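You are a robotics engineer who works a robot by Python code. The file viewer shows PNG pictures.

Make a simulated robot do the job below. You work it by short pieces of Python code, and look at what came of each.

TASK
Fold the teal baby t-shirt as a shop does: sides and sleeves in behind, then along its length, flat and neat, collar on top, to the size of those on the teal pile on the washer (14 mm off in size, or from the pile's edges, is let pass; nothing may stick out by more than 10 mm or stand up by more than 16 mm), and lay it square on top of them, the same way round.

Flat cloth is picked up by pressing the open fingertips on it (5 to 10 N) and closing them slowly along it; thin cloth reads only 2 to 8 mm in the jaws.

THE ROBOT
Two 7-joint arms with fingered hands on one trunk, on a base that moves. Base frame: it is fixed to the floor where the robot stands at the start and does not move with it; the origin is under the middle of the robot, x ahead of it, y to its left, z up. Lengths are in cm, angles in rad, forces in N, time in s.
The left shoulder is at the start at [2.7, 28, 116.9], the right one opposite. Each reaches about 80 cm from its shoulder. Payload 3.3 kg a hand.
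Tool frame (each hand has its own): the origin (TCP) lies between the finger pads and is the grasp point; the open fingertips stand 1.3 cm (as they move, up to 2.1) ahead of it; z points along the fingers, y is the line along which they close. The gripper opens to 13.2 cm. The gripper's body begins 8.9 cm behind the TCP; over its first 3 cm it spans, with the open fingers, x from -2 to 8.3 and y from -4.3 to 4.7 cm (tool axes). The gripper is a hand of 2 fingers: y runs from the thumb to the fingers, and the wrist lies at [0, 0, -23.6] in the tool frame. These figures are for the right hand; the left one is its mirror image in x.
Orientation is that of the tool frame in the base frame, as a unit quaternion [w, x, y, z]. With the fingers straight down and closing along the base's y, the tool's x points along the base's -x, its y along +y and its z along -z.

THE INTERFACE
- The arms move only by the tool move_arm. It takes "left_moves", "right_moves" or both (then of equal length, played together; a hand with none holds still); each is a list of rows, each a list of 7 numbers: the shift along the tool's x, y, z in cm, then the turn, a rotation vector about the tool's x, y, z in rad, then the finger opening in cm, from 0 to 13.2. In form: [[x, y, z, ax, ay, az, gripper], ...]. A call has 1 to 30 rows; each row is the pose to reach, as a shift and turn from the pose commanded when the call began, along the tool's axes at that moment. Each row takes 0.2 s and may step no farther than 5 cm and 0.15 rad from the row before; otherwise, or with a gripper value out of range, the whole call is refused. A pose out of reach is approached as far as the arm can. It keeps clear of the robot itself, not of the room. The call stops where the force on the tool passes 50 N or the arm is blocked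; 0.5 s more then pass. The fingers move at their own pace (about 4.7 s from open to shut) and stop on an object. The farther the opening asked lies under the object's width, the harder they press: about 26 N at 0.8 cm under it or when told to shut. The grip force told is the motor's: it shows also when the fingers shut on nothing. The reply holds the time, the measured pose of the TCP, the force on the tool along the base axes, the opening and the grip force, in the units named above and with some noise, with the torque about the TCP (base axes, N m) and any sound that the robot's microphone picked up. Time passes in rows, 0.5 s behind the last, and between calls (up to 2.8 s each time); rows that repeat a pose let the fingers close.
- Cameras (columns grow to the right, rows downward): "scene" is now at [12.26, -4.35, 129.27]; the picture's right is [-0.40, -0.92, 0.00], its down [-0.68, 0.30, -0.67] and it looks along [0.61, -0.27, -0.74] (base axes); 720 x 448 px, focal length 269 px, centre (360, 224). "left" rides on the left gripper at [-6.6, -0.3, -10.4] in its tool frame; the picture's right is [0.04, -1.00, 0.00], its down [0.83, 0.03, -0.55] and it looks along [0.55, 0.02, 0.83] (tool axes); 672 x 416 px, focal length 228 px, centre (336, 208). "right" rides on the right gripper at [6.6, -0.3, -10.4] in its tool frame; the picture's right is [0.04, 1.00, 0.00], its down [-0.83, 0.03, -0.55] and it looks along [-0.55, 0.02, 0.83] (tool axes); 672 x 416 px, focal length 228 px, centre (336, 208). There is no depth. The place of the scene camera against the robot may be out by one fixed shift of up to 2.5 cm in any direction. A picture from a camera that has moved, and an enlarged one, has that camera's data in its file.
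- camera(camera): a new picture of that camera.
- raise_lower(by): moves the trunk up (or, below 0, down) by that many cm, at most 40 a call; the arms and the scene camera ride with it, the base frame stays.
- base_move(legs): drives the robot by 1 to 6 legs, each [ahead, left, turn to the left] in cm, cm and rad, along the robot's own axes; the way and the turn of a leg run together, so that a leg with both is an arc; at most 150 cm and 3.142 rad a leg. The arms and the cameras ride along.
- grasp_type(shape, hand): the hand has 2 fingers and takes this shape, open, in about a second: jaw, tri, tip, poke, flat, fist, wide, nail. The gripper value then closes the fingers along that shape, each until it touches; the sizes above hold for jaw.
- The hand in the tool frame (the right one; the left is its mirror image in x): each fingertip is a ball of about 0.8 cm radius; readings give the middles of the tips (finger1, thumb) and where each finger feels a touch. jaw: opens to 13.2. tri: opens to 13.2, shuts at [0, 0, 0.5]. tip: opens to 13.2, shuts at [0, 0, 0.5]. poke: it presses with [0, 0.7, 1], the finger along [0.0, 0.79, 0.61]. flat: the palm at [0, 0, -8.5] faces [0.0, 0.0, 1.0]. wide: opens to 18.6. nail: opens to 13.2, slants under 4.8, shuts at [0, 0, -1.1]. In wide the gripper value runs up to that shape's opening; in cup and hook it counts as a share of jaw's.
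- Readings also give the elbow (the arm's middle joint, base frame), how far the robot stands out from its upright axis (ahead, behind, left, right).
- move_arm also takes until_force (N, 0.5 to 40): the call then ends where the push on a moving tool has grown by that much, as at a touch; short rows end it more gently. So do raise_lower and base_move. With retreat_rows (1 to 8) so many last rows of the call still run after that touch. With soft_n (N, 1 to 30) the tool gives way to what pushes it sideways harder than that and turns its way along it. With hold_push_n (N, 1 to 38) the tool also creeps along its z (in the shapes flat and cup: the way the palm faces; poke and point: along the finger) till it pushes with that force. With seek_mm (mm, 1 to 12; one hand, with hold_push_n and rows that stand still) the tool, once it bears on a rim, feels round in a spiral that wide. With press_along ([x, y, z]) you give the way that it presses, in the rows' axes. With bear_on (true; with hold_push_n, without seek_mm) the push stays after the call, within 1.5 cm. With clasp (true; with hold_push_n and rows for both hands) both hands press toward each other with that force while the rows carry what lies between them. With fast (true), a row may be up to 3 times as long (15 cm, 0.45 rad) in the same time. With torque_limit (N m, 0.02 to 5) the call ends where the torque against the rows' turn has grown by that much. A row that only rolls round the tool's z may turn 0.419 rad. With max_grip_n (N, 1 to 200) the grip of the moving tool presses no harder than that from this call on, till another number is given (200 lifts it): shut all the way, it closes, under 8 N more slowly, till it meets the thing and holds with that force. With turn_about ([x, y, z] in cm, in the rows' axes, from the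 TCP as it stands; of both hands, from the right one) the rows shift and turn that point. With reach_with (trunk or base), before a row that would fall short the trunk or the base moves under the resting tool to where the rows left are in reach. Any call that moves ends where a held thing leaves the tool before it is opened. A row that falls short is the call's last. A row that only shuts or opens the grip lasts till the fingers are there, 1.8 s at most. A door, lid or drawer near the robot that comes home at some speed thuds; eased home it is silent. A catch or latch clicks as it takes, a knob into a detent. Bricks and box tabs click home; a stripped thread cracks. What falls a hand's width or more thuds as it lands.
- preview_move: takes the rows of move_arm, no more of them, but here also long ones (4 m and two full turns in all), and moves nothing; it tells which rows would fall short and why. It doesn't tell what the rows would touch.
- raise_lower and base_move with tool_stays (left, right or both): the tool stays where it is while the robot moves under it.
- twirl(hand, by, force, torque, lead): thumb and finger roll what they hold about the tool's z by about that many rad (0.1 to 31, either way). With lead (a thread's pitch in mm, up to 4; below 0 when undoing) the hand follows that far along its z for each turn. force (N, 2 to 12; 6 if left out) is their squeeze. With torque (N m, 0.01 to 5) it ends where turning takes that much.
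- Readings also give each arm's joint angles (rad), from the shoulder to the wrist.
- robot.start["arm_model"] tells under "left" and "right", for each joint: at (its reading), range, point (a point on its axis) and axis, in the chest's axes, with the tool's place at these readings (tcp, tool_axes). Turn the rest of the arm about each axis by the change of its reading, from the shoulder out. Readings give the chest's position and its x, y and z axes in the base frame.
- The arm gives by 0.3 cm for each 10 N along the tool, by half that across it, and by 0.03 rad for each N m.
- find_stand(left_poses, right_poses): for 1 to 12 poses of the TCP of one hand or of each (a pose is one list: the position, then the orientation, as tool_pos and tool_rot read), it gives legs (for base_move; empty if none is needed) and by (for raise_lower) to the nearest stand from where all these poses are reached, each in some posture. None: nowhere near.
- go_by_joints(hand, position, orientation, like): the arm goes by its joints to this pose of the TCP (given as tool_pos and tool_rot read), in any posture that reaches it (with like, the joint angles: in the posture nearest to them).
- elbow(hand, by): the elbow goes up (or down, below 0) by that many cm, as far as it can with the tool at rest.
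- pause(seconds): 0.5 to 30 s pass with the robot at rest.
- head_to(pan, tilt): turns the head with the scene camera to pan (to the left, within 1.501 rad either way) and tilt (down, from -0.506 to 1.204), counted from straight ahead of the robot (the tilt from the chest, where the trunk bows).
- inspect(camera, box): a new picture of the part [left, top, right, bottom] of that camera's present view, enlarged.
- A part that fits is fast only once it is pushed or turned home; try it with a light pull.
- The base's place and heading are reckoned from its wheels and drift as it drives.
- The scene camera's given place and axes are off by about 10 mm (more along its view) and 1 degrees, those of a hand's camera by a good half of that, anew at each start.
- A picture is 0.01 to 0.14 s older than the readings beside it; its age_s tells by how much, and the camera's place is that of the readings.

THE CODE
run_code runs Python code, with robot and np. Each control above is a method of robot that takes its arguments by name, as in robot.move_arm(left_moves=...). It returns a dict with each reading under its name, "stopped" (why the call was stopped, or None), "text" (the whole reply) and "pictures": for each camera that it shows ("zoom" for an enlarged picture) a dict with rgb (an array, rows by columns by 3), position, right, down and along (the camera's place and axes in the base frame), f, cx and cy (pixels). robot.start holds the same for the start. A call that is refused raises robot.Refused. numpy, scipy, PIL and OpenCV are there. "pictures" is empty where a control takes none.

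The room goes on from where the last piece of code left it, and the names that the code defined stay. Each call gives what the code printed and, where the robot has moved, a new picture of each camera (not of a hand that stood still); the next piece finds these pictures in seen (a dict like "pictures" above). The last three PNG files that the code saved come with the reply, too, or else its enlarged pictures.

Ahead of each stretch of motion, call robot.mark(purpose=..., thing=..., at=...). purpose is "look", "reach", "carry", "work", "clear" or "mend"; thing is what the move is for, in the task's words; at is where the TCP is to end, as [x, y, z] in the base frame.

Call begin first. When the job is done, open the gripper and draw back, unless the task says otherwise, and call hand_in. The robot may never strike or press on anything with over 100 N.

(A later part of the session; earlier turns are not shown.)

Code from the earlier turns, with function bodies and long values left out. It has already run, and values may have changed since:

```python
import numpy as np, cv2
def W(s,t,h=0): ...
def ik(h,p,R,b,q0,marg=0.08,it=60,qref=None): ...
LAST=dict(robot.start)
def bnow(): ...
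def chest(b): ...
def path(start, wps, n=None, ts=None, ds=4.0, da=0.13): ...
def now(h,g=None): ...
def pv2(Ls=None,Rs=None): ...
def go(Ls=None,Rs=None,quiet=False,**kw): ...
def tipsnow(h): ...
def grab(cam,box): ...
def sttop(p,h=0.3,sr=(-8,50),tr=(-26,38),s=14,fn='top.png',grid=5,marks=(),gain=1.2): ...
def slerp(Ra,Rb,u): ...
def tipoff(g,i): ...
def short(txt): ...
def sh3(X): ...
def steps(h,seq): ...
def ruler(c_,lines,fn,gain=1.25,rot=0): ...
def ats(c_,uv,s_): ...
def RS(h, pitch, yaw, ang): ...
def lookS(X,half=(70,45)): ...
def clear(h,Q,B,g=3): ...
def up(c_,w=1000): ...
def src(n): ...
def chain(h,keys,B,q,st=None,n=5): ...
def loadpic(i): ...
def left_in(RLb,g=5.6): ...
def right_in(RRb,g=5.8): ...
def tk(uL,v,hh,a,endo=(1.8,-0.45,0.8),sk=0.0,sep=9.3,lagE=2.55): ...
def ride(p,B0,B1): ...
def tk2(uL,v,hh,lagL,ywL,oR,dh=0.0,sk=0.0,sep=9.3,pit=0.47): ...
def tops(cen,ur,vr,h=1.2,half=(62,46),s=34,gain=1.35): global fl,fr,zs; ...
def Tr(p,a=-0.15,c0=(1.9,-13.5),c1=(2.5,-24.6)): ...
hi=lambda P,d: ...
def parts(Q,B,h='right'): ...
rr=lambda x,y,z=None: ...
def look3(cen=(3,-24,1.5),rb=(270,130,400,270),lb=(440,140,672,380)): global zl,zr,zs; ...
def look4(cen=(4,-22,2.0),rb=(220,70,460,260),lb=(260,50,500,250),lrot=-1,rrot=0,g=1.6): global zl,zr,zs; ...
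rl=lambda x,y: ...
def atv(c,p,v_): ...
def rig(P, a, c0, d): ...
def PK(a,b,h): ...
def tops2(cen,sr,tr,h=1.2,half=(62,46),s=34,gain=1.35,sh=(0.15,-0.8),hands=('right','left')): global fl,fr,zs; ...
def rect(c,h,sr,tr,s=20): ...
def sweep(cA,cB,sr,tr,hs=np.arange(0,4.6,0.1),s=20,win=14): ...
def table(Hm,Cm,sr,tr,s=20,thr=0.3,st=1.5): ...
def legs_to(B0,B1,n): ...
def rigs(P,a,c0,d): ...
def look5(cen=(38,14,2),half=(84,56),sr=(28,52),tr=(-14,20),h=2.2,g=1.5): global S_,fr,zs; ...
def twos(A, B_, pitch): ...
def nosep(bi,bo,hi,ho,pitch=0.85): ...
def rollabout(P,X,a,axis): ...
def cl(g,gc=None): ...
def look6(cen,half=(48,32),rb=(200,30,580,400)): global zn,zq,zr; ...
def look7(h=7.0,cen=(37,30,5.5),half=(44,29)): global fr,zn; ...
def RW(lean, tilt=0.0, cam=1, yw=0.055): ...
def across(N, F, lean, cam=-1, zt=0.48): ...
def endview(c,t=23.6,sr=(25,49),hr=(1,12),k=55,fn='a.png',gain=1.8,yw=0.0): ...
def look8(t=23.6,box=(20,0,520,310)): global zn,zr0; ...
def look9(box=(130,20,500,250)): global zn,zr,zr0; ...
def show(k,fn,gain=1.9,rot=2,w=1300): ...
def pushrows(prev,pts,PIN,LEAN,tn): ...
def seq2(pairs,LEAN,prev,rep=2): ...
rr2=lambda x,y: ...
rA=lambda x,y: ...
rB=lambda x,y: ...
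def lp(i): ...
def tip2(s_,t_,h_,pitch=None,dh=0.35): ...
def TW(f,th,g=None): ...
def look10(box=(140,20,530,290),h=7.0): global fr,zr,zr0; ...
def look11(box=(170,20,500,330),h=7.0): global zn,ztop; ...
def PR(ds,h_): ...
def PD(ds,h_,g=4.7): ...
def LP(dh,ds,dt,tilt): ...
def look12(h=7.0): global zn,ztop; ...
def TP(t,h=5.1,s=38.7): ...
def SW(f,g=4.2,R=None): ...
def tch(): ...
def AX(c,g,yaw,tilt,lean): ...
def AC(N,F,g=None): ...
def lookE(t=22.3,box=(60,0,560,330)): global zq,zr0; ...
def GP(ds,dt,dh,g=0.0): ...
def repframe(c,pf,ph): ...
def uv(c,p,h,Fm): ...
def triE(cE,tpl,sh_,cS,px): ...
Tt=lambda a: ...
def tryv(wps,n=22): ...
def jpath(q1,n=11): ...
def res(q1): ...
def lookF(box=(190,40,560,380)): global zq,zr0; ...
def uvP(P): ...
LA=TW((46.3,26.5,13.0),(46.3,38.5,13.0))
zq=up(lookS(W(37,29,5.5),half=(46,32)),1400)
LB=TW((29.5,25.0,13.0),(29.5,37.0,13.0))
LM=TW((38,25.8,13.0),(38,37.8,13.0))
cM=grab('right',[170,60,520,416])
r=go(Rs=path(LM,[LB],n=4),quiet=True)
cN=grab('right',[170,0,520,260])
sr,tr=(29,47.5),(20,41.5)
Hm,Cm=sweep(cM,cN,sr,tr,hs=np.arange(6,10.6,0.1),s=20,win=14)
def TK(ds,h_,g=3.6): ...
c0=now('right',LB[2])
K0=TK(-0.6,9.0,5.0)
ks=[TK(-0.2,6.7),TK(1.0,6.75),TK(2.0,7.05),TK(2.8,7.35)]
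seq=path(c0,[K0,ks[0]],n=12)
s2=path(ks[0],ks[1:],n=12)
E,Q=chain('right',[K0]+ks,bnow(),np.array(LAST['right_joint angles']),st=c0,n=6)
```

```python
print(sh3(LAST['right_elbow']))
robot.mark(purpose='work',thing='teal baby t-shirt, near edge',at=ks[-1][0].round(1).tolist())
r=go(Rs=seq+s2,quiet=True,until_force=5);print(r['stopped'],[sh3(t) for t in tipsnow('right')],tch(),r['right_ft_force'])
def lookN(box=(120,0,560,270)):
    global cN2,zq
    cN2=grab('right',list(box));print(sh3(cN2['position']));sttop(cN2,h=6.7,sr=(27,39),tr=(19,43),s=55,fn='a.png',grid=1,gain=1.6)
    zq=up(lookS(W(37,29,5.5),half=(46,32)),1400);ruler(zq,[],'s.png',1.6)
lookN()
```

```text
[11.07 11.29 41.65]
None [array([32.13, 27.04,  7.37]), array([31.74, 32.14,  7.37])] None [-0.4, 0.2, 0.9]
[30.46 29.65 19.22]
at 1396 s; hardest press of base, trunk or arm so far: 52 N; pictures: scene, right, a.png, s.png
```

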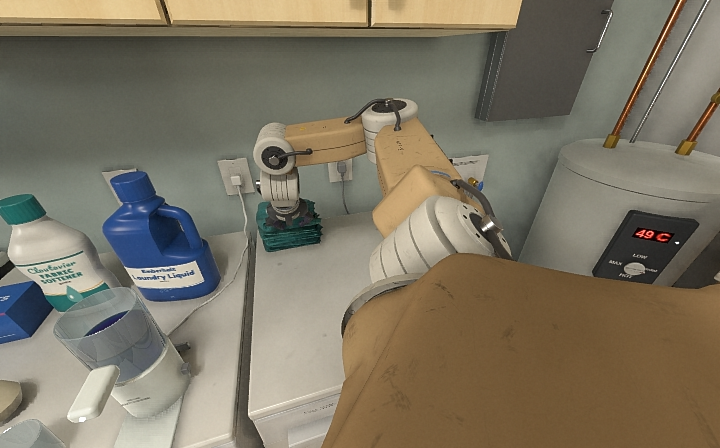

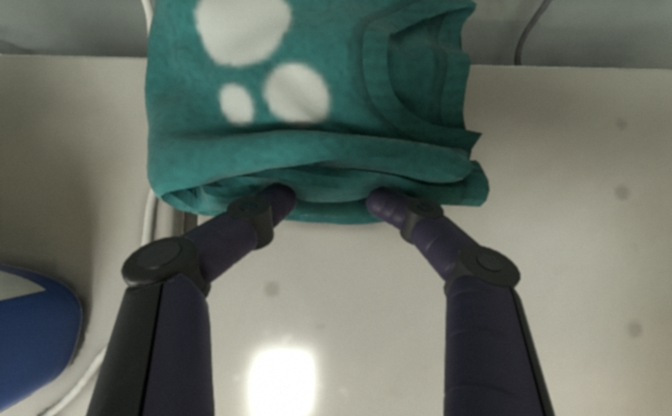

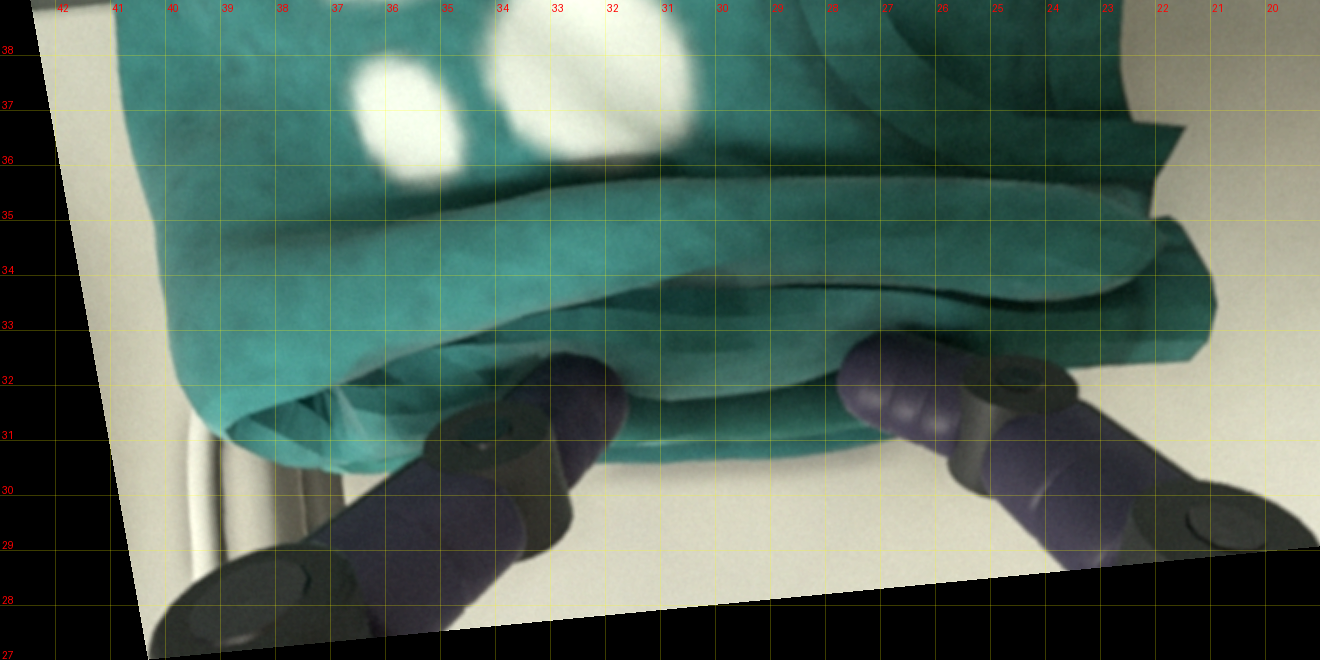

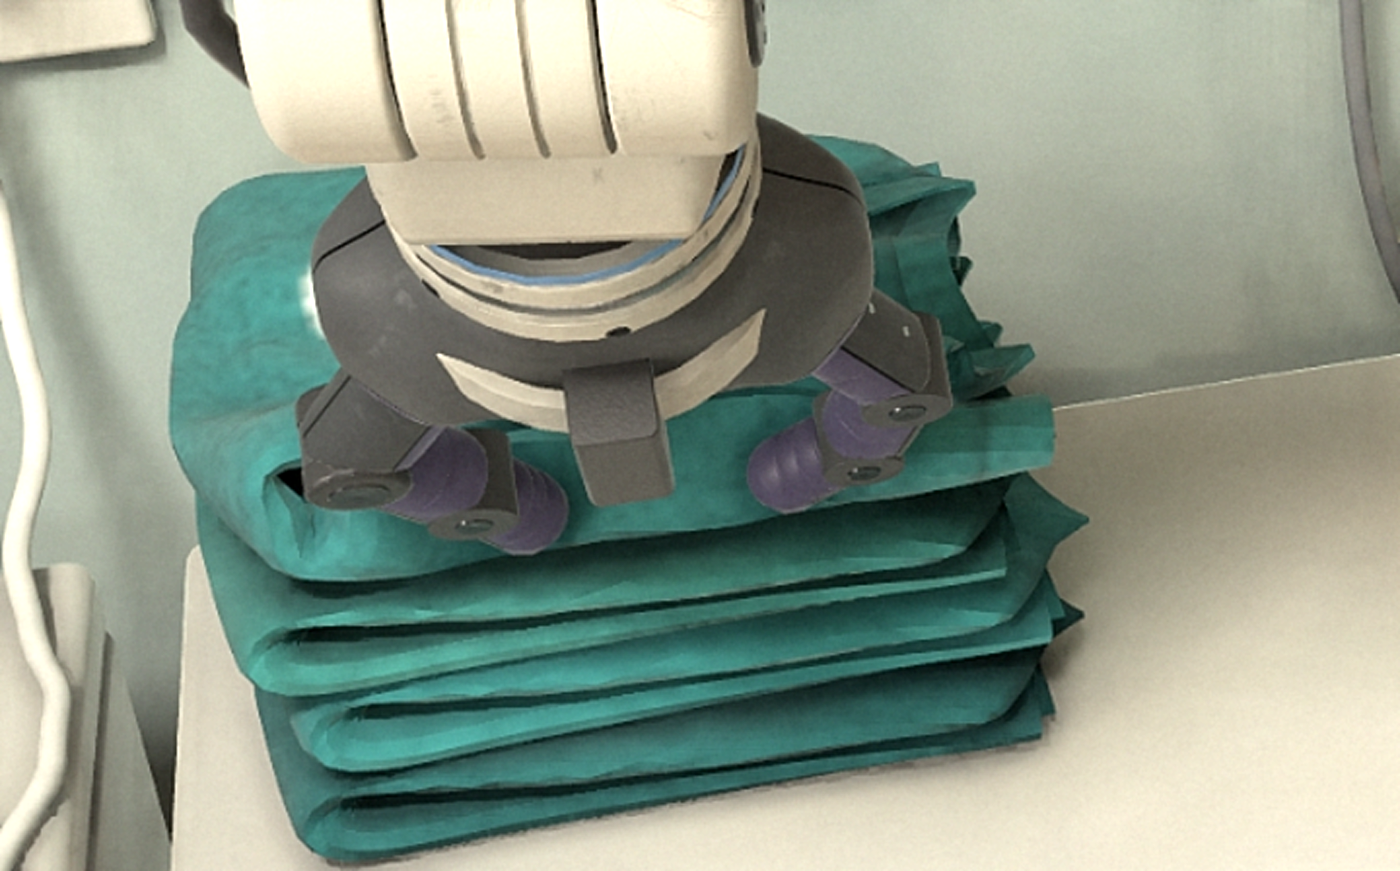

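```python
s3=path(ks[-1],[TK(3.4,7.05)],n=3);s4=path(TK(3.4,7.05),[TK(1.8,7.1),TK(0.0,7.6),TK(-0.8,9.5)],n=12)
robot.mark(purpose='work',thing='teal baby t-shirt, near edge',at=s3[-1][0].round(1).tolist())
r=go(Rs=s3,quiet=True,until_force=5);print(r['stopped'],[sh3(t) for t in tipsnow('right')],tch(),r['right_ft_force'])
cP=grab('right',[120,0,560,270]);sttop(cP,h=6.7,sr=(27,39),tr=(19,43),s=55,fn='b.png',grid=1,gain=1.6)
robot.mark(purpose='clear',thing='teal baby t-shirt, near edge',at=s4[-1][0].round(1).tolist())
r=go(Rs=s4,quiet=True);print(r['stopped'],[sh3(t) for t in tipsnow('right')],tch(),r['right_ft_force'])
lookN()
```

```text
None [array([32.75, 27.05,  7.02]), array([32.35, 32.22,  7.09])] None [-0.7, 0.1, 1.6]
None [array([28.53, 26.89,  9.43]), array([28.17, 32.05,  9.5 ])] None [-0.2, 0.1, 0.4]
[26.9  29.46 21.33]
at 1400 s; hardest press of base, trunk or arm so far: 52 N; pictures: scene, right, b.png, a.png, s.png
```

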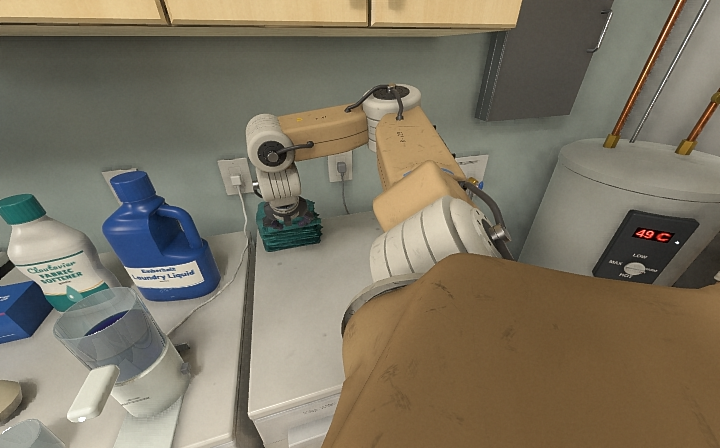

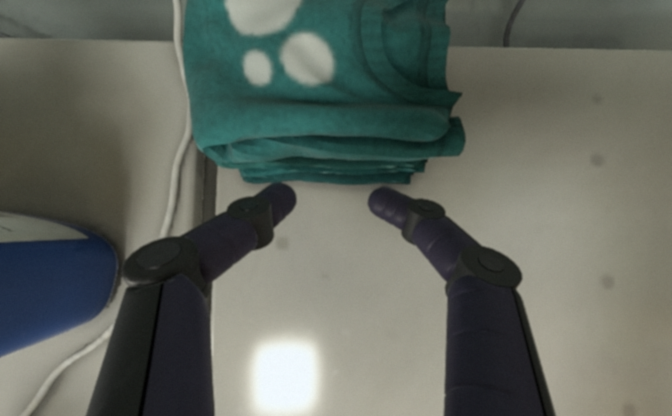

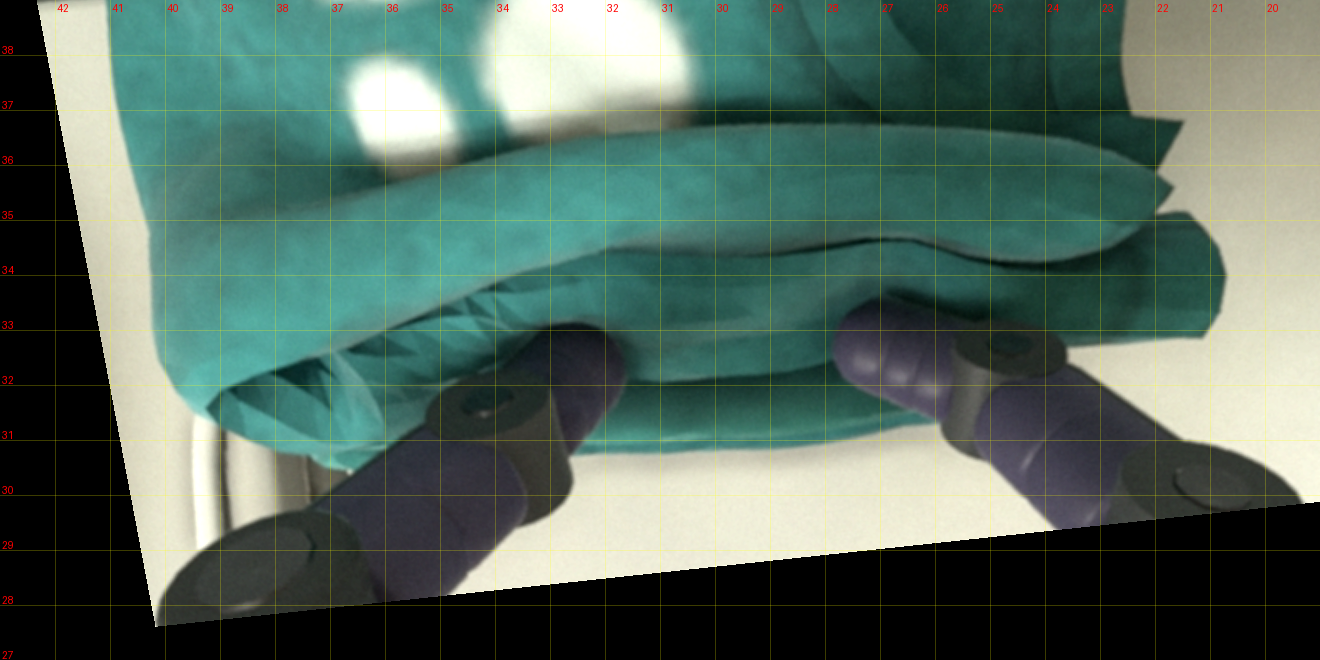

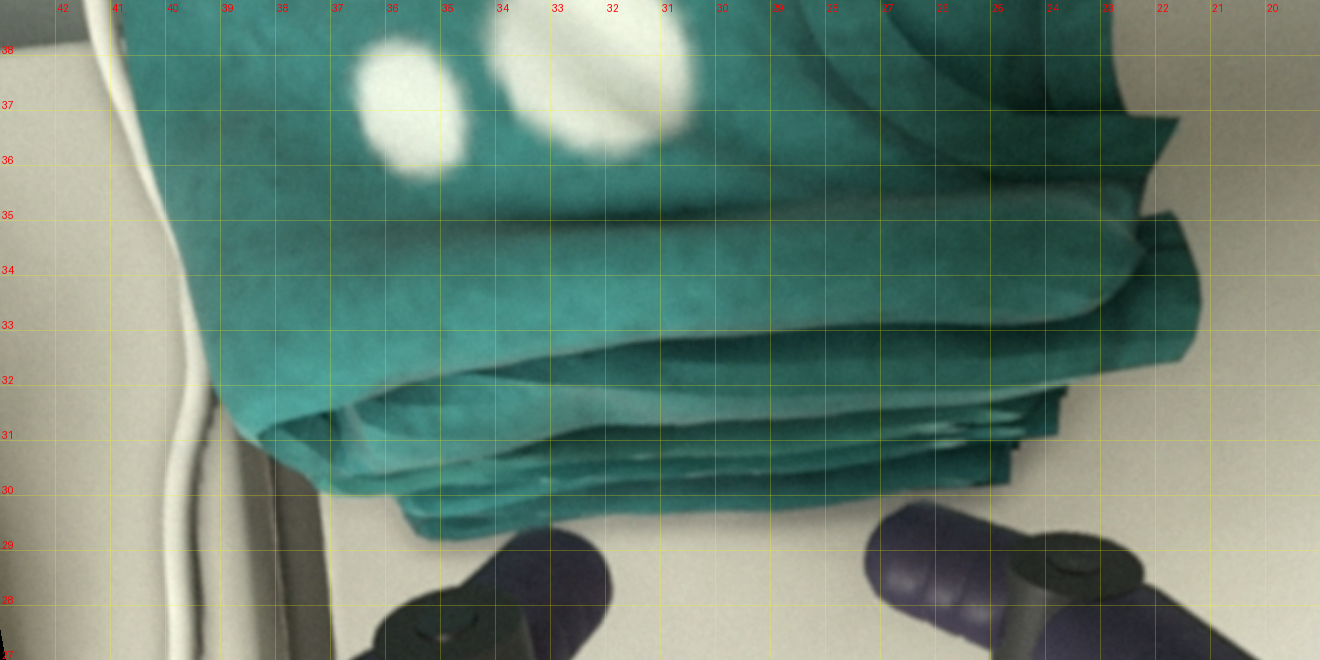

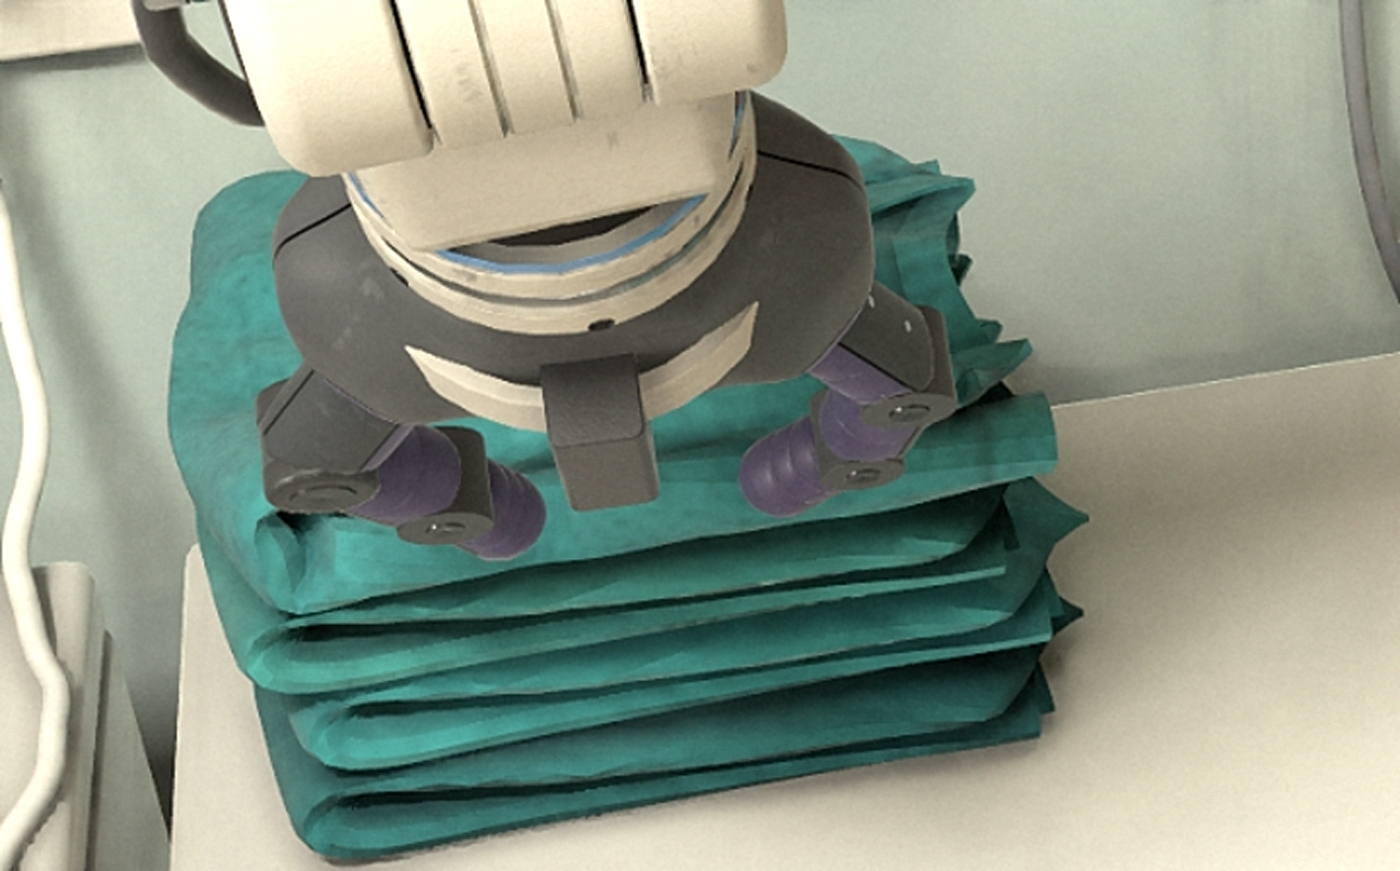

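```python
cS1=grab('right',[160,0,500,200])
LM=TW((35,25.3,13.5),(35,37.3,13.5))
seq=path(now('right',3.6),[(TK(-0.3,12.0)[0],TK(0,12)[1],6.0),LM],n=12);pvr=short(pv2(Rs=seq));print(pvr);assert pvr=='every row is in reach'
robot.mark(purpose='look',thing='teal baby t-shirt, height',at=LM[0].round(1).tolist())
r=go(Rs=seq,quiet=True);cM=grab('right',[170,30,520,360]);print(sh3(cM['position']),sh3(cS1['position']))
sttop(cM,h=7,sr=(26,50),tr=(17,44),s=36,fn='b.png',grid=2,gain=1.7)
sr,tr=(29.5,42.5),(20,41.5)
Hm,Cm=sweep(cM,cS1,sr,tr,hs=np.arange(6,11,0.1),s=20,win=11);table(Hm,Cm,sr,tr,thr=0.35,st=1.3)
zq=up(lookS(W(37,29,5.5),half=(46,32)),1400);ruler(zq,[],'s.png',1.6)
```

```text
every row is in reach
[33.56 31.51 25.4 ] [26.9  29.46 21.33]
       40.5  39.2  37.9  36.6  35.3  34.0  32.7  31.4  30.1  28.8  27.5  26.2  24.9  23.6  22.3  21.0
 41.5   6.0     .   6.0     .     .     .     .     .     .     .   7.6   7.3   7.3   7.5   7.9   8.1
 40.5   6.4     .   6.5     .     .     .     .     .     .   6.0   8.0   8.2   8.0   8.4   8.2   6.0
 39.5   7.4   7.6   7.2   7.8  10.1  10.2   8.4  10.1   8.0   7.7   8.4   8.5   8.3   8.9   6.3   6.0
 38.5   7.8   7.8   7.9   8.2   8.4   8.6   8.7   8.7   8.5   8.6   8.5   8.7   8.4   6.8   6.7   6.1
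 37.5     .     .   7.8   8.2   8.5   8.6   8.7   8.7   8.4   8.2   7.7   7.4   7.2   7.2   6.9   6.4
 36.5     .     .   7.7   7.9   8.3   8.5   8.6   8.1   7.8   7.8   7.6   7.4   7.2   7.2  10.1   8.5
 35.5     .  10.9   7.8   8.0   7.9   8.0   8.2   8.1   7.9   7.7   7.6   7.5   7.8     .     .     .
 34.5     .     .     .   8.6   8.0   8.0   8.1   8.1   8.0   7.9   7.8  10.9     .     .     .  10.7
 33.5   8.8   9.6     .   8.8   9.1   9.1   9.1   9.3   9.3   9.3   9.1   9.1     .     .     .  10.9
 32.5   8.5     .     .     .   9.3   9.3   8.8   8.8   8.7   8.6   8.5   8.3   8.1   8.1     .  10.9
 31.5     .     .     .     .   8.7   8.9   8.7   8.8   8.9   8.7   8.6   8.5   8.3   7.8   6.9  10.8
 30.5     .   8.6     .   6.0   8.6   8.9   8.8   8.9   9.1   8.9   8.7     .     .  10.9  10.8  10.3
at 1403 s; hardest press of base, trunk or arm so far: 52 N; pictures: scene, right, b.png, s.png
```

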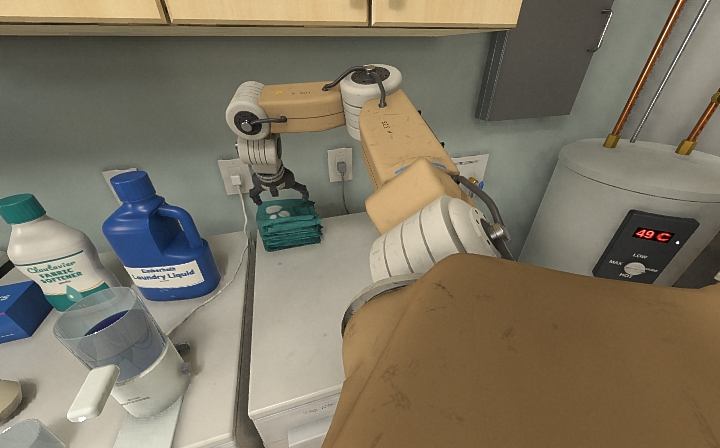

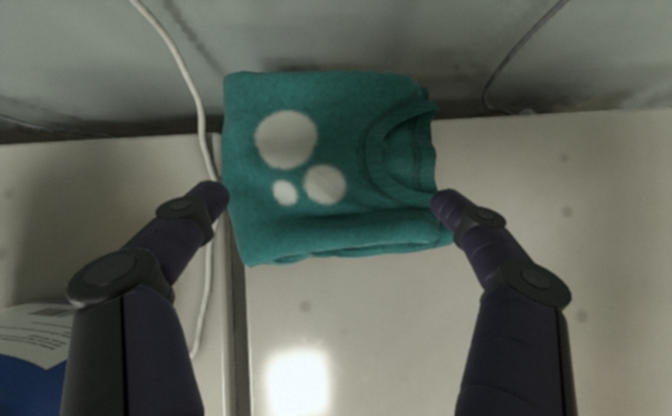

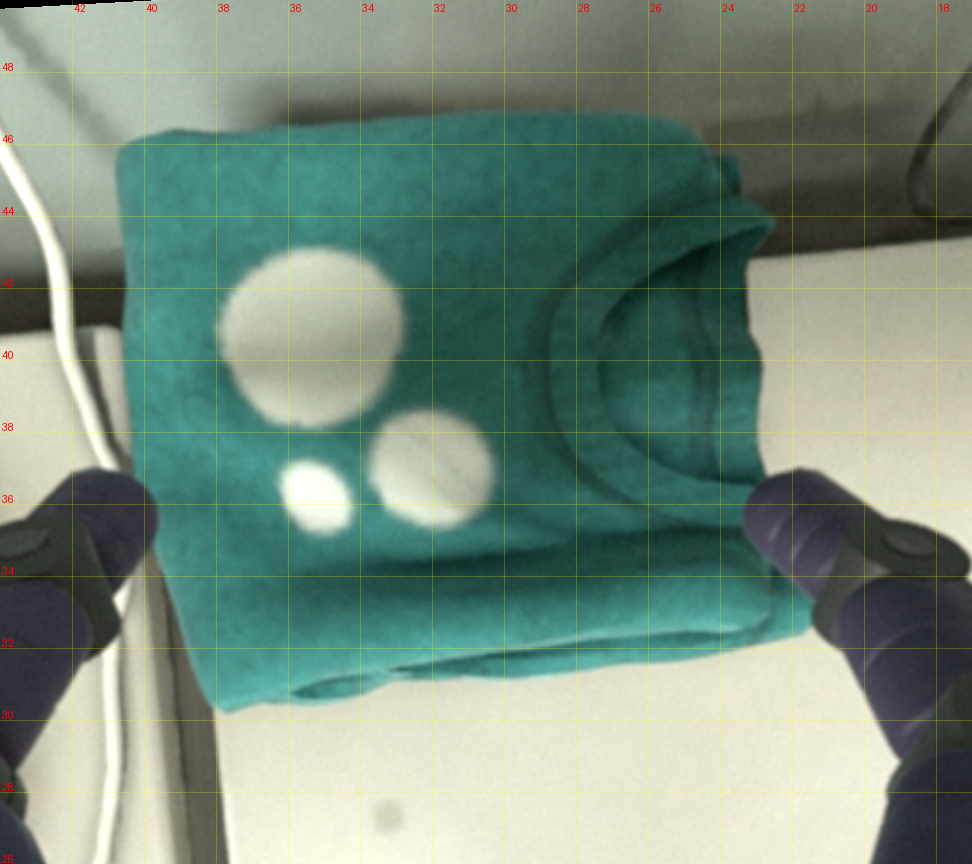

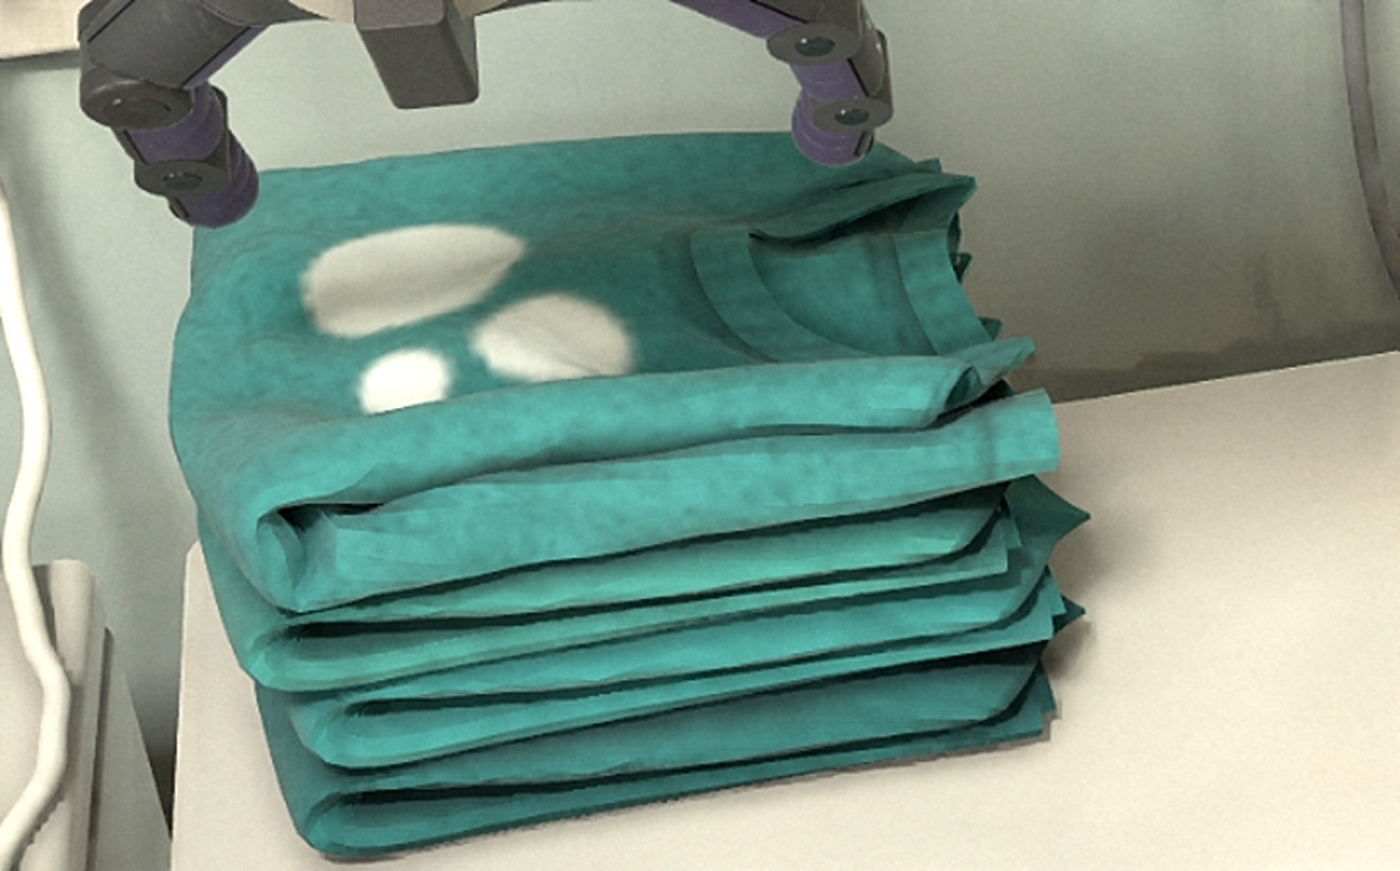

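```python
for px in [(370,412),(450,397),(550,381),(700,368),(850,356),(950,357)]:
    print(px,[ats(zq,px,s_).round(2).tolist() for s_ in (32.8,33.3,33.8)])
for t_,s_ in [(35,34.85),(32,35.05),(29,35.3),(26,35.6)]:
    c=sh3(cS1['position']);print(t_,[(sx,round(c[2]-(c[2]-6.7)*(sx-c[0])/(s_-c[0]),2)) for sx in (33.3,33.8,34.2)])
z2=up(lookS(W(33,31,7.5),half=(36,16)),1500);ruler(z2,[],'s.png',1.6)
```

```text
(370, 412) [[32.8, 34.78, 9.49], [33.3, 34.89, 9.2], [33.8, 34.99, 8.9]]
(450, 397) [[32.8, 33.21, 9.65], [33.3, 33.3, 9.36], [33.8, 33.4, 9.07]]
(550, 381) [[32.8, 31.25, 9.79], [33.3, 31.33, 9.5], [33.8, 31.41, 9.21]]
(700, 368) [[32.8, 28.33, 9.75], [33.3, 28.38, 9.46], [33.8, 28.44, 9.16]]
(850, 356) [[32.8, 25.37, 9.68], [33.3, 25.4, 9.39], [33.8, 25.43, 9.1]]
(950, 357) [[32.8, 23.4, 9.43], [33.3, 23.42, 9.13], [33.8, 23.43, 8.84]]
35 [(33.3, np.float64(9.55)), (33.8, np.float64(8.63)), (34.2, np.float64(7.9))]
32 [(33.3, np.float64(9.84)), (33.8, np.float64(8.94)), (34.2, np.float64(8.23))]
29 [(33.3, np.float64(10.18)), (33.8, np.float64(9.31)), (34.2, np.float64(8.62))]
26 [(33.3, np.float64(10.57)), (33.8, np.float64(9.73)), (34.2, np.float64(9.05))]
at 1403 s; hardest press of base, trunk or arm so far: 52 N; pictures: s.png
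```

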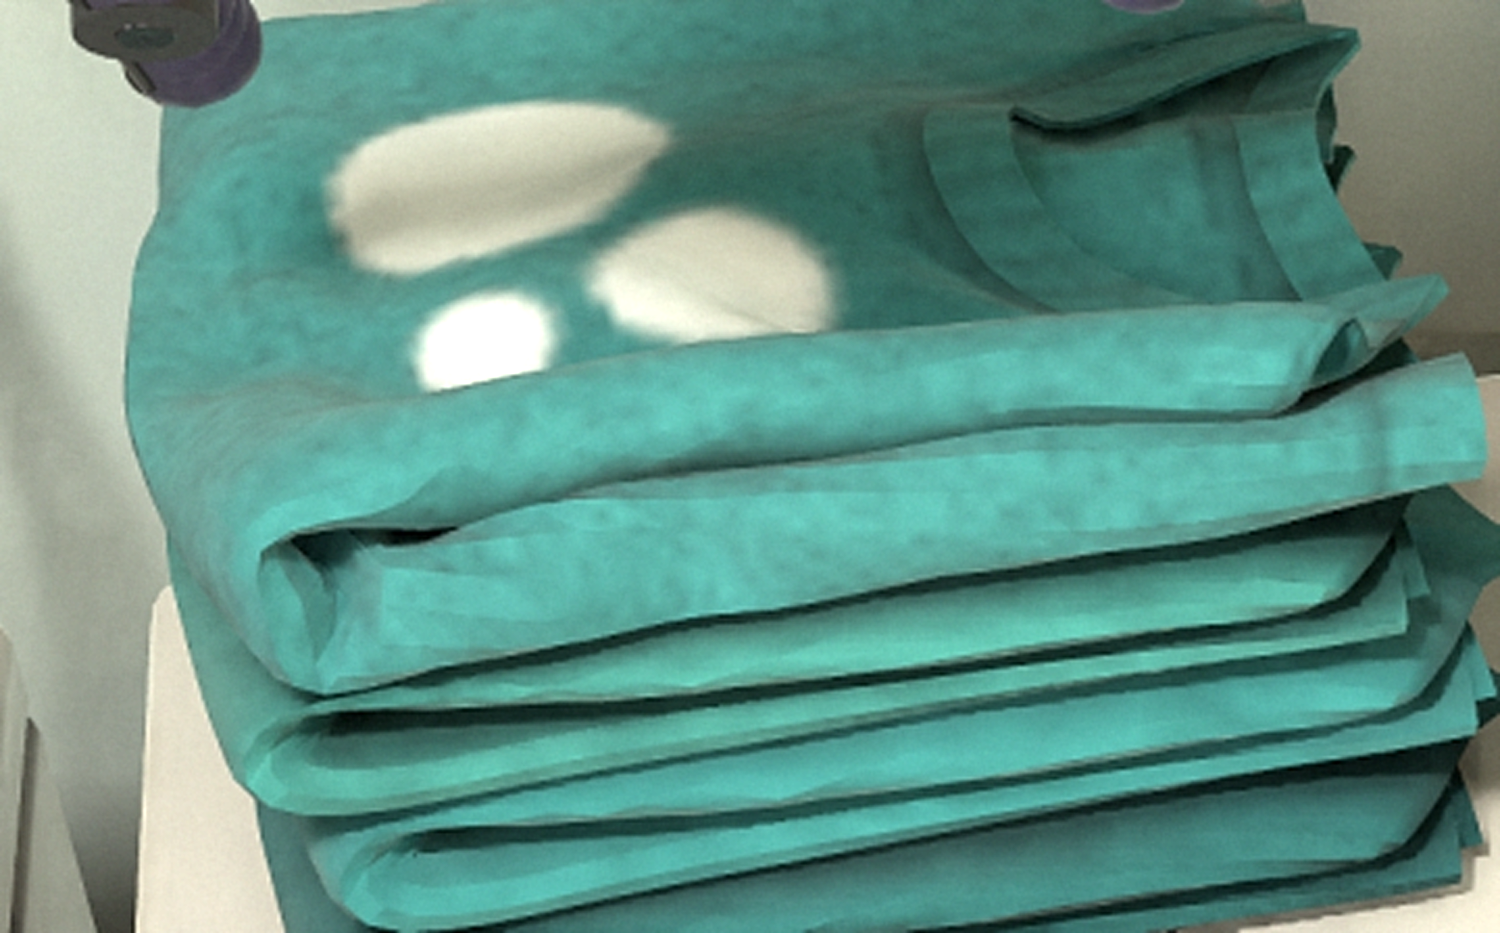

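```python
def PT(h_,g=3.9,ds=0): 
    P=TW((33.5+ds,26.9,h_),(32.95+ds,32.4,h_));return (P[0],P[1],g)
seq=path(now('right',LM[2]),[PT(11.6)],n=11)+path(PT(11.6),[PT(10.0),PT(8.75,ds=0.15)],n=7)+[PT(8.75,ds=0.15)]+path(PT(8.75,ds=0.15),[PT(10.3),PT(12.0,ds=-4.0,g=6.0)],n=9)
pvr=short(pv2(Rs=seq));print(steps('right',seq),pvr);assert pvr=='every row is in reach'
robot.mark(purpose='work',thing='teal baby t-shirt, near side',at=PT(8.75)[0].round(1).tolist())
r=go(Rs=seq,quiet=True);print(r['stopped'],[sh3(t) for t in tipsnow('right')])
zq5=zq;lookN(box=(140,0,540,250))
```

```text
(np.float64(0.96), np.float64(0.009)) every row is in reach
None [array([29.6 , 25.89, 11.83]), array([28.73, 33.49, 11.87])]
[27.74 29.67 23.75]
at 1409 s; hardest press of base, trunk or arm so far: 52 N; pictures: scene, right, a.png, s.png
```

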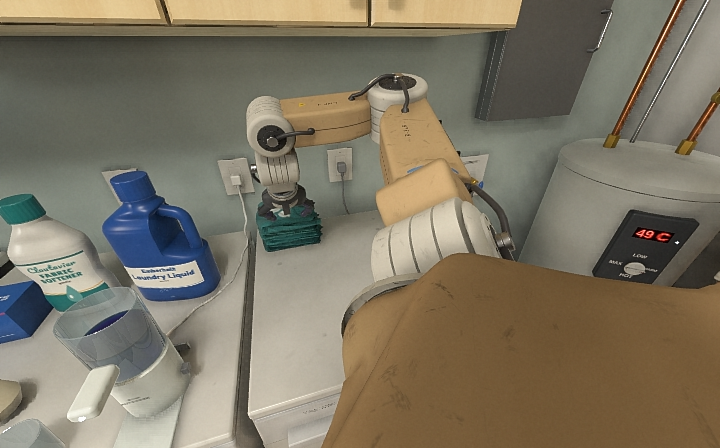

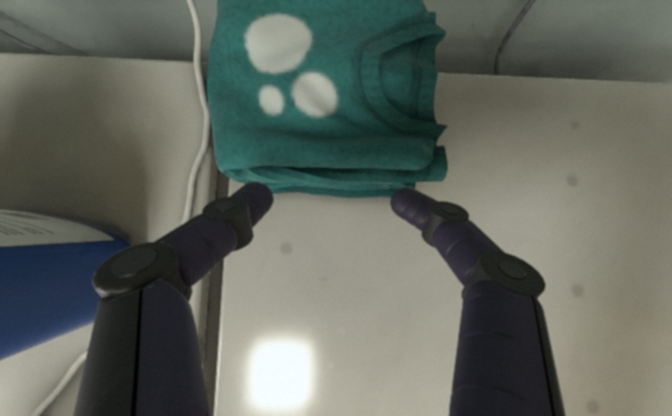

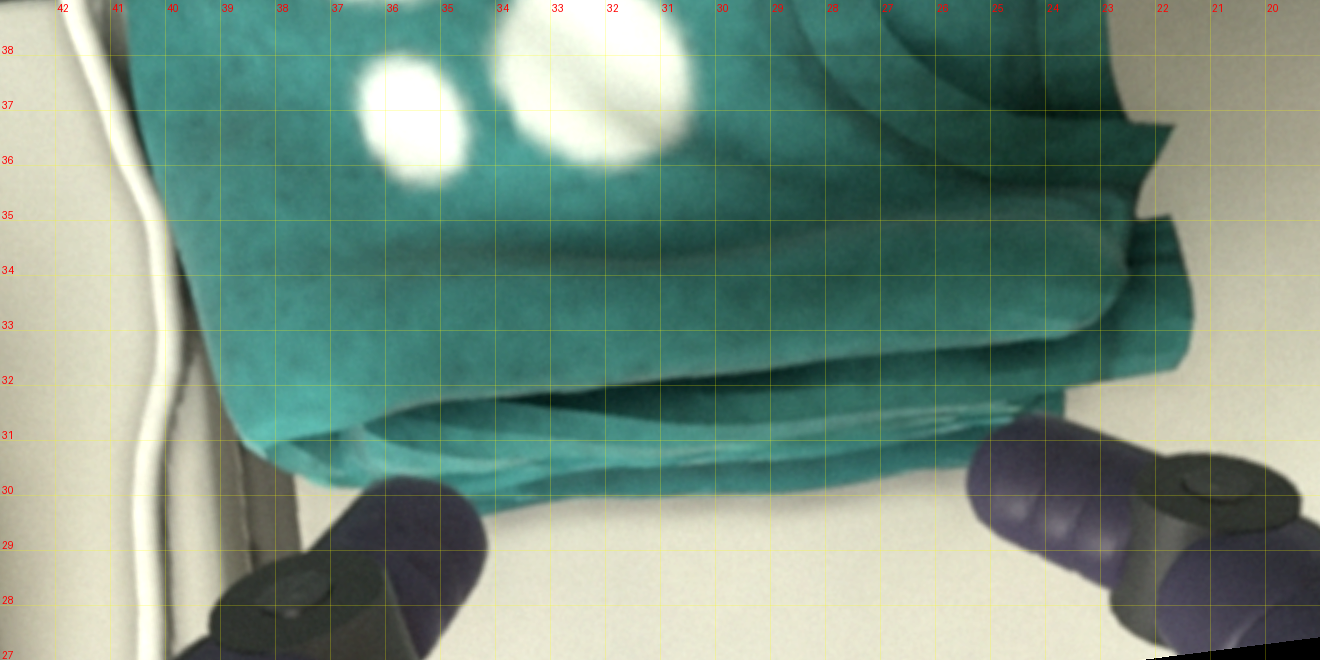

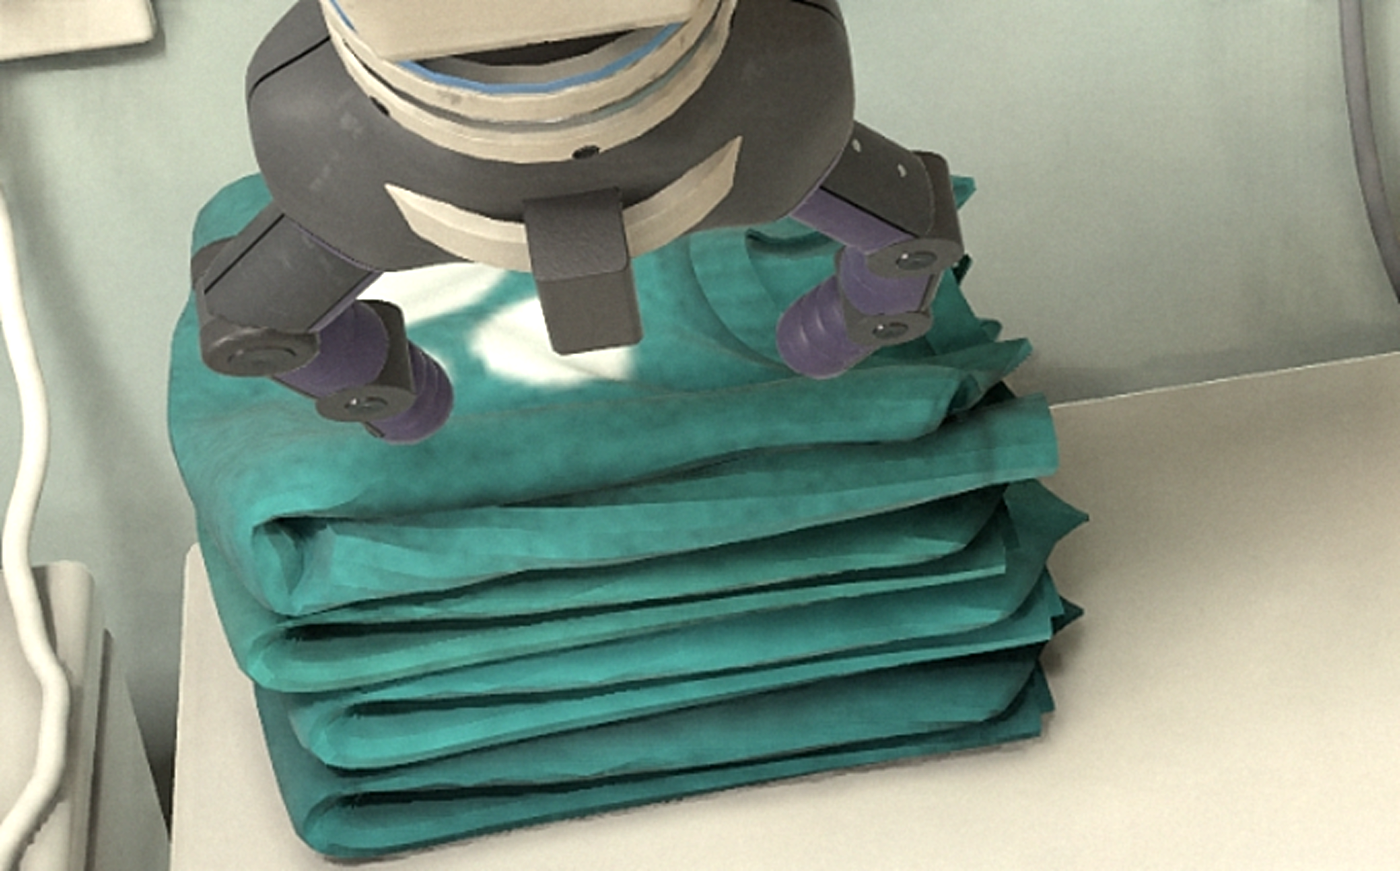

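```python
cE=grab('right',[170,0,500,220])
c0=now('right',6.0);cl_=now('left',0.0)
Dn=(W(23,12,17),RS('right',0.7,0.45,0),13.2)
seq=path(c0,[(W(28,26,15),slerp(c0[1],Dn[1],0.3),8.5),Dn],n=14)
Ls=[(cl_[0],cl_[1],13.2)]*14
pvr=short(pv2(Ls,seq));print(steps('right',seq),pvr)
E,Q=chain('right',[Dn],bnow(),np.array(LAST['right_joint angles']),st=c0,n=10);print(E.round(1),Q[-1].round(2),[c.min().round(1) for c in clear('right',Q,bnow(),g=13)])
print([sh3(cl_[0]+cl_[1]@tipoff(13.2,j)).round(1) for j in (0,1)],sh3(cl_[0]-23.6*cl_[1][:,2]).round(1))
c_,Cx=chest(bnow());print([(Cx.T@(cl_[0]+cl_[1]@tipoff(13.2,j)-c_)).round(1) for j in (0,1)])
```

```text
(np.float64(1.57), np.float64(0.036)) [('right', '1, 2, 3, 4, 5, 6, 7, 8, 9, 10,', '(1 is at the shoulder)')]
[3.9 5.5 0.  0.  0.  0.  0.  0.2 0.4 0.3] [ 1.64  2.49 -1.28  2.43 -1.08 -0.28 -2.57] [np.float64(19.8), np.float64(15.1), np.float64(14.7)]
[array([-32.4,  61. ,   5.7]), array([-29.5,  46.4,   5.7])] [-52.5  49.5  15.6]
[array([ 39.5,   7.1, -25.1]), array([ 27.5,  -1.6, -25.6])]
at 1409 s; hardest press of base, trunk or arm so far: 52 N; pictures: scene, 3354_zoom.png
```

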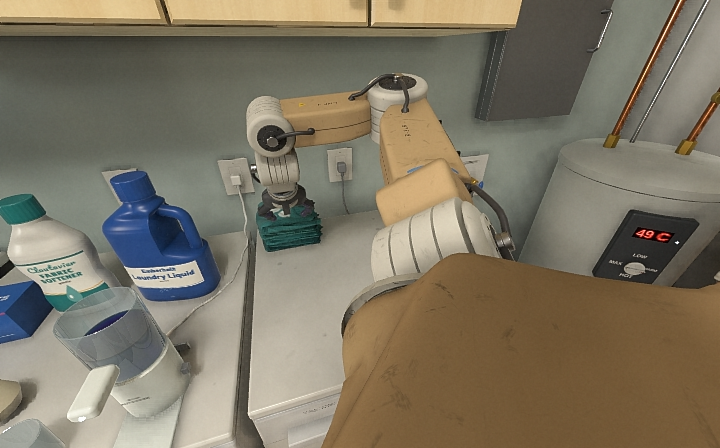

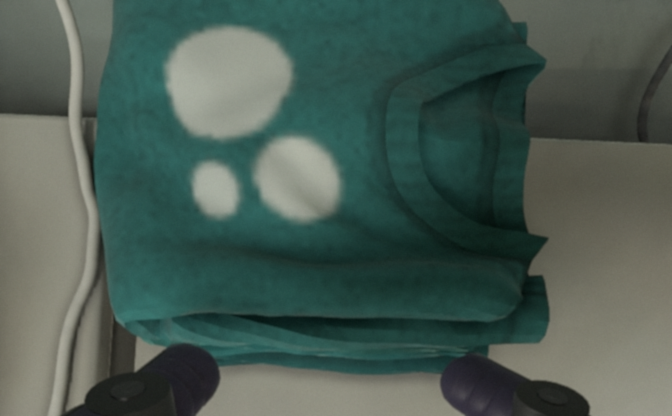

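```python
opts={}
for nm,(mid,end,pit,yw) in {'a':((31,24,14),(27,7,16),0.7,0.3),'b':((31,23,14),(27,8,15),0.55,0.2),'c':((31.5,23,14.5),(29,6,17),0.8,0.15),'d':((31,22,13.5),(25,7,13),0.5,0.5)}.items():
    Dn=(W(*end),RS('right',pit,yw,0),13.2);s_=path(c0,[(W(*mid),slerp(c0[1],Dn[1],0.35),8.5),Dn],n=14);opts[nm]=(s_,Dn)
    E,Q=chain('right',[s_[4],Dn],bnow(),np.array(LAST['right_joint angles']),st=c0,n=6)
    q,e,P=ik('right',Dn[0],Dn[1],bnow(),Q[-1])
    print(nm,short(pv2(Ls,s_)),E.max().round(1),Q[-1].round(2),'el',sh3(P[3]).round(0),'wr',sh3(P[5]).round(0),[c.min().round(1) for c in clear('right',Q,bnow(),g=13)],min(sh3(k[0]+k[1]@tipoff(k[2],j))[2] for k in s_ for j in (0,1)))
```

```text
a [('right', '1, 2, 3, 4, 5, 6, 7, 8, 9, 10,', '(1 is at the shoulder)')] 5.1 [ 1.69  2.49 -1.35  2.27 -1.08 -0.35 -2.64] el [ -7. -15.  31.] wr [10.  2. 31.] [np.float64(20.0), np.float64(15.6), np.float64(15.0)] 12.44
b [('right', '1, 2, 3, 4, 5, 6, 7, 8, 9, 10,', '(1 is at the shoulder)')] 5.1 [ 0.86  2.49 -1.69  2.4   0.1  -0.66 -2.65] el [ -5. -10.  47.] wr [ 7.  4. 27.] [np.float64(19.8), np.float64(15.1), np.float64(14.4)] 12.38
c [('right', '1, 2, 3, 4, 5, 6, 7, 8, 9, 10,', '(1 is at the shoulder)')] 6.6 [ 1.21  2.41 -1.21  2.18 -0.95 -0.29 -2.32] el [ -5. -13.  41.] wr [13.  4. 34.] [np.float64(20.0), np.float64(16.2), np.float64(15.5)] 12.49
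d [('right', '1, 2, 3, 4, 5, 6, 7, 8, 9, 10,', '(1 is at the shoulder)')] 4.2 [ 0.07  2.18 -2.07  2.2   1.39 -0.27 -2.92] el [ 6.  0. 47.] wr [ 8. -3. 25.] [np.float64(20.0), np.float64(14.7), np.float64(15.2)] 12.25
at 1409 s; hardest press of base, trunk or arm so far: 52 N; pictures: scene
```

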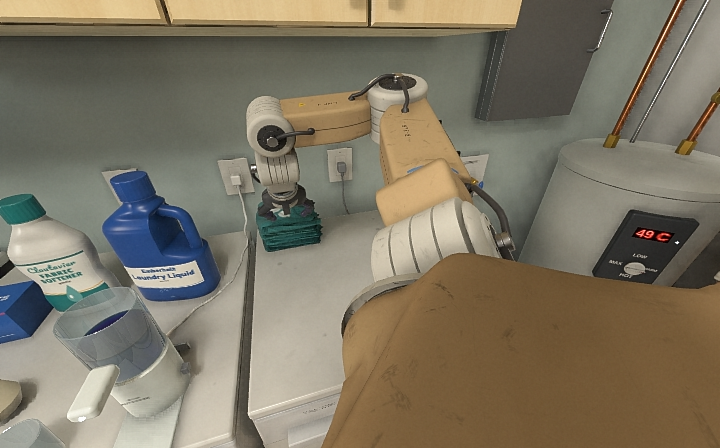

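```python
print(np.round(LAST['right_joint angles'],2));print(pv2(None,opts['b'][0])[:500])
for nm,wps in {'e':[((30,29.5,13),0.65,0.08),((29,22,14),0.45,0.1),((27,10,15),0.35,0.2)],
               'f':[((32,29.5,14),0.8,0.08),((33,22,15),0.7,0.2),((30,9,16),0.6,0.45)],
               'g':[((30,30,15),0.6,0.0),((27,30,21),0.3,0.0),((23,30,26),0.1,0.0)],
               'h':[((33,29,14),0.85,0.15),((35,22,15),0.8,0.45),((32,9,15),0.6,0.7)]}.items():
    ks_=[(W(*p),RS('right',a,b,0),g) for (p,a,b),g in zip(wps,(7.5,10,13.2))];s_=path(c0,ks_,n=15);opts[nm]=(s_,ks_[-1])
    E,Q=chain('right',ks_,bnow(),np.array(LAST['right_joint angles']),st=c0,n=6);q,e,P=ik('right',ks_[-1][0],ks_[-1][1],bnow(),Q[-1])
    print(nm,short(pv2(Ls+Ls[:1],s_)),E.max().round(1),Q[-1].round(2),'el',sh3(P[3]).round(0),'wr',sh3(P[5]).round(0),[c.min().round(1) for c in clear('right',Q,bnow(),g=13)])
```

```text
[ 2.56  1.25 -2.53  1.93 -1.46 -0.44 -1.56]
right hand would fall short: row 1, 2, 3, 4, 5, 6, 7, 8, 9, 10, 11, 12, 13, 14 (row 1: joint 3, 5 at its end (1 is at the shoulder); short by 0.9 cm and 0.017 rad; another posture of the arm reaches the last pose; with reach_with the robot looks for a place from which the rows are in reach)
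e [('right', '4, 5, 6, 7, 8, 9, 10, 11, 12, ', '(1 is at the shoulder)')] 7.1 [ 1.5   2.49 -1.82  2.43 -0.16 -0.85 -2.92] el [ -7. -15.  34.] wr [ 7.  6. 25.] [np.float64(17.3), np.float64(12.0), np.float64(14.7)]
f [('right', '5, 6, 7, 8, 9, 10, 11, 12, 13,', '(1 is at the shoulder)')] 3.3 [ 0.79  2.49 -1.65  2.16  0.16 -0.22 -2.73] el [-5. -9. 48.] wr [12.  1. 29.] [np.float64(19.1), np.float64(16.6), np.float64(14.2)]
g [('right', '3, 4, 5, 6, 7, 8, 9, 10, 11, 1', '(1 is at the shoulder)')] 11.8 [-0.26  2.49 -0.01  2.43 -1.39 -0.81 -0.78] el [ 4. 14. 54.] wr [ 5. 24. 34.] [np.float64(14.2), np.float64(16.0), np.float64(12.7)]
h every row is in reach 2.0 [ 0.93  2.4  -1.73  1.89  0.17  0.17 -2.92] el [ -3. -11.  44.] wr [17. -4. 28.] [np.float64(19.4), np.float64(16.7), np.float64(15.3)]
at 1409 s; hardest press of base, trunk or arm so far: 52 N; pictures: scene
```

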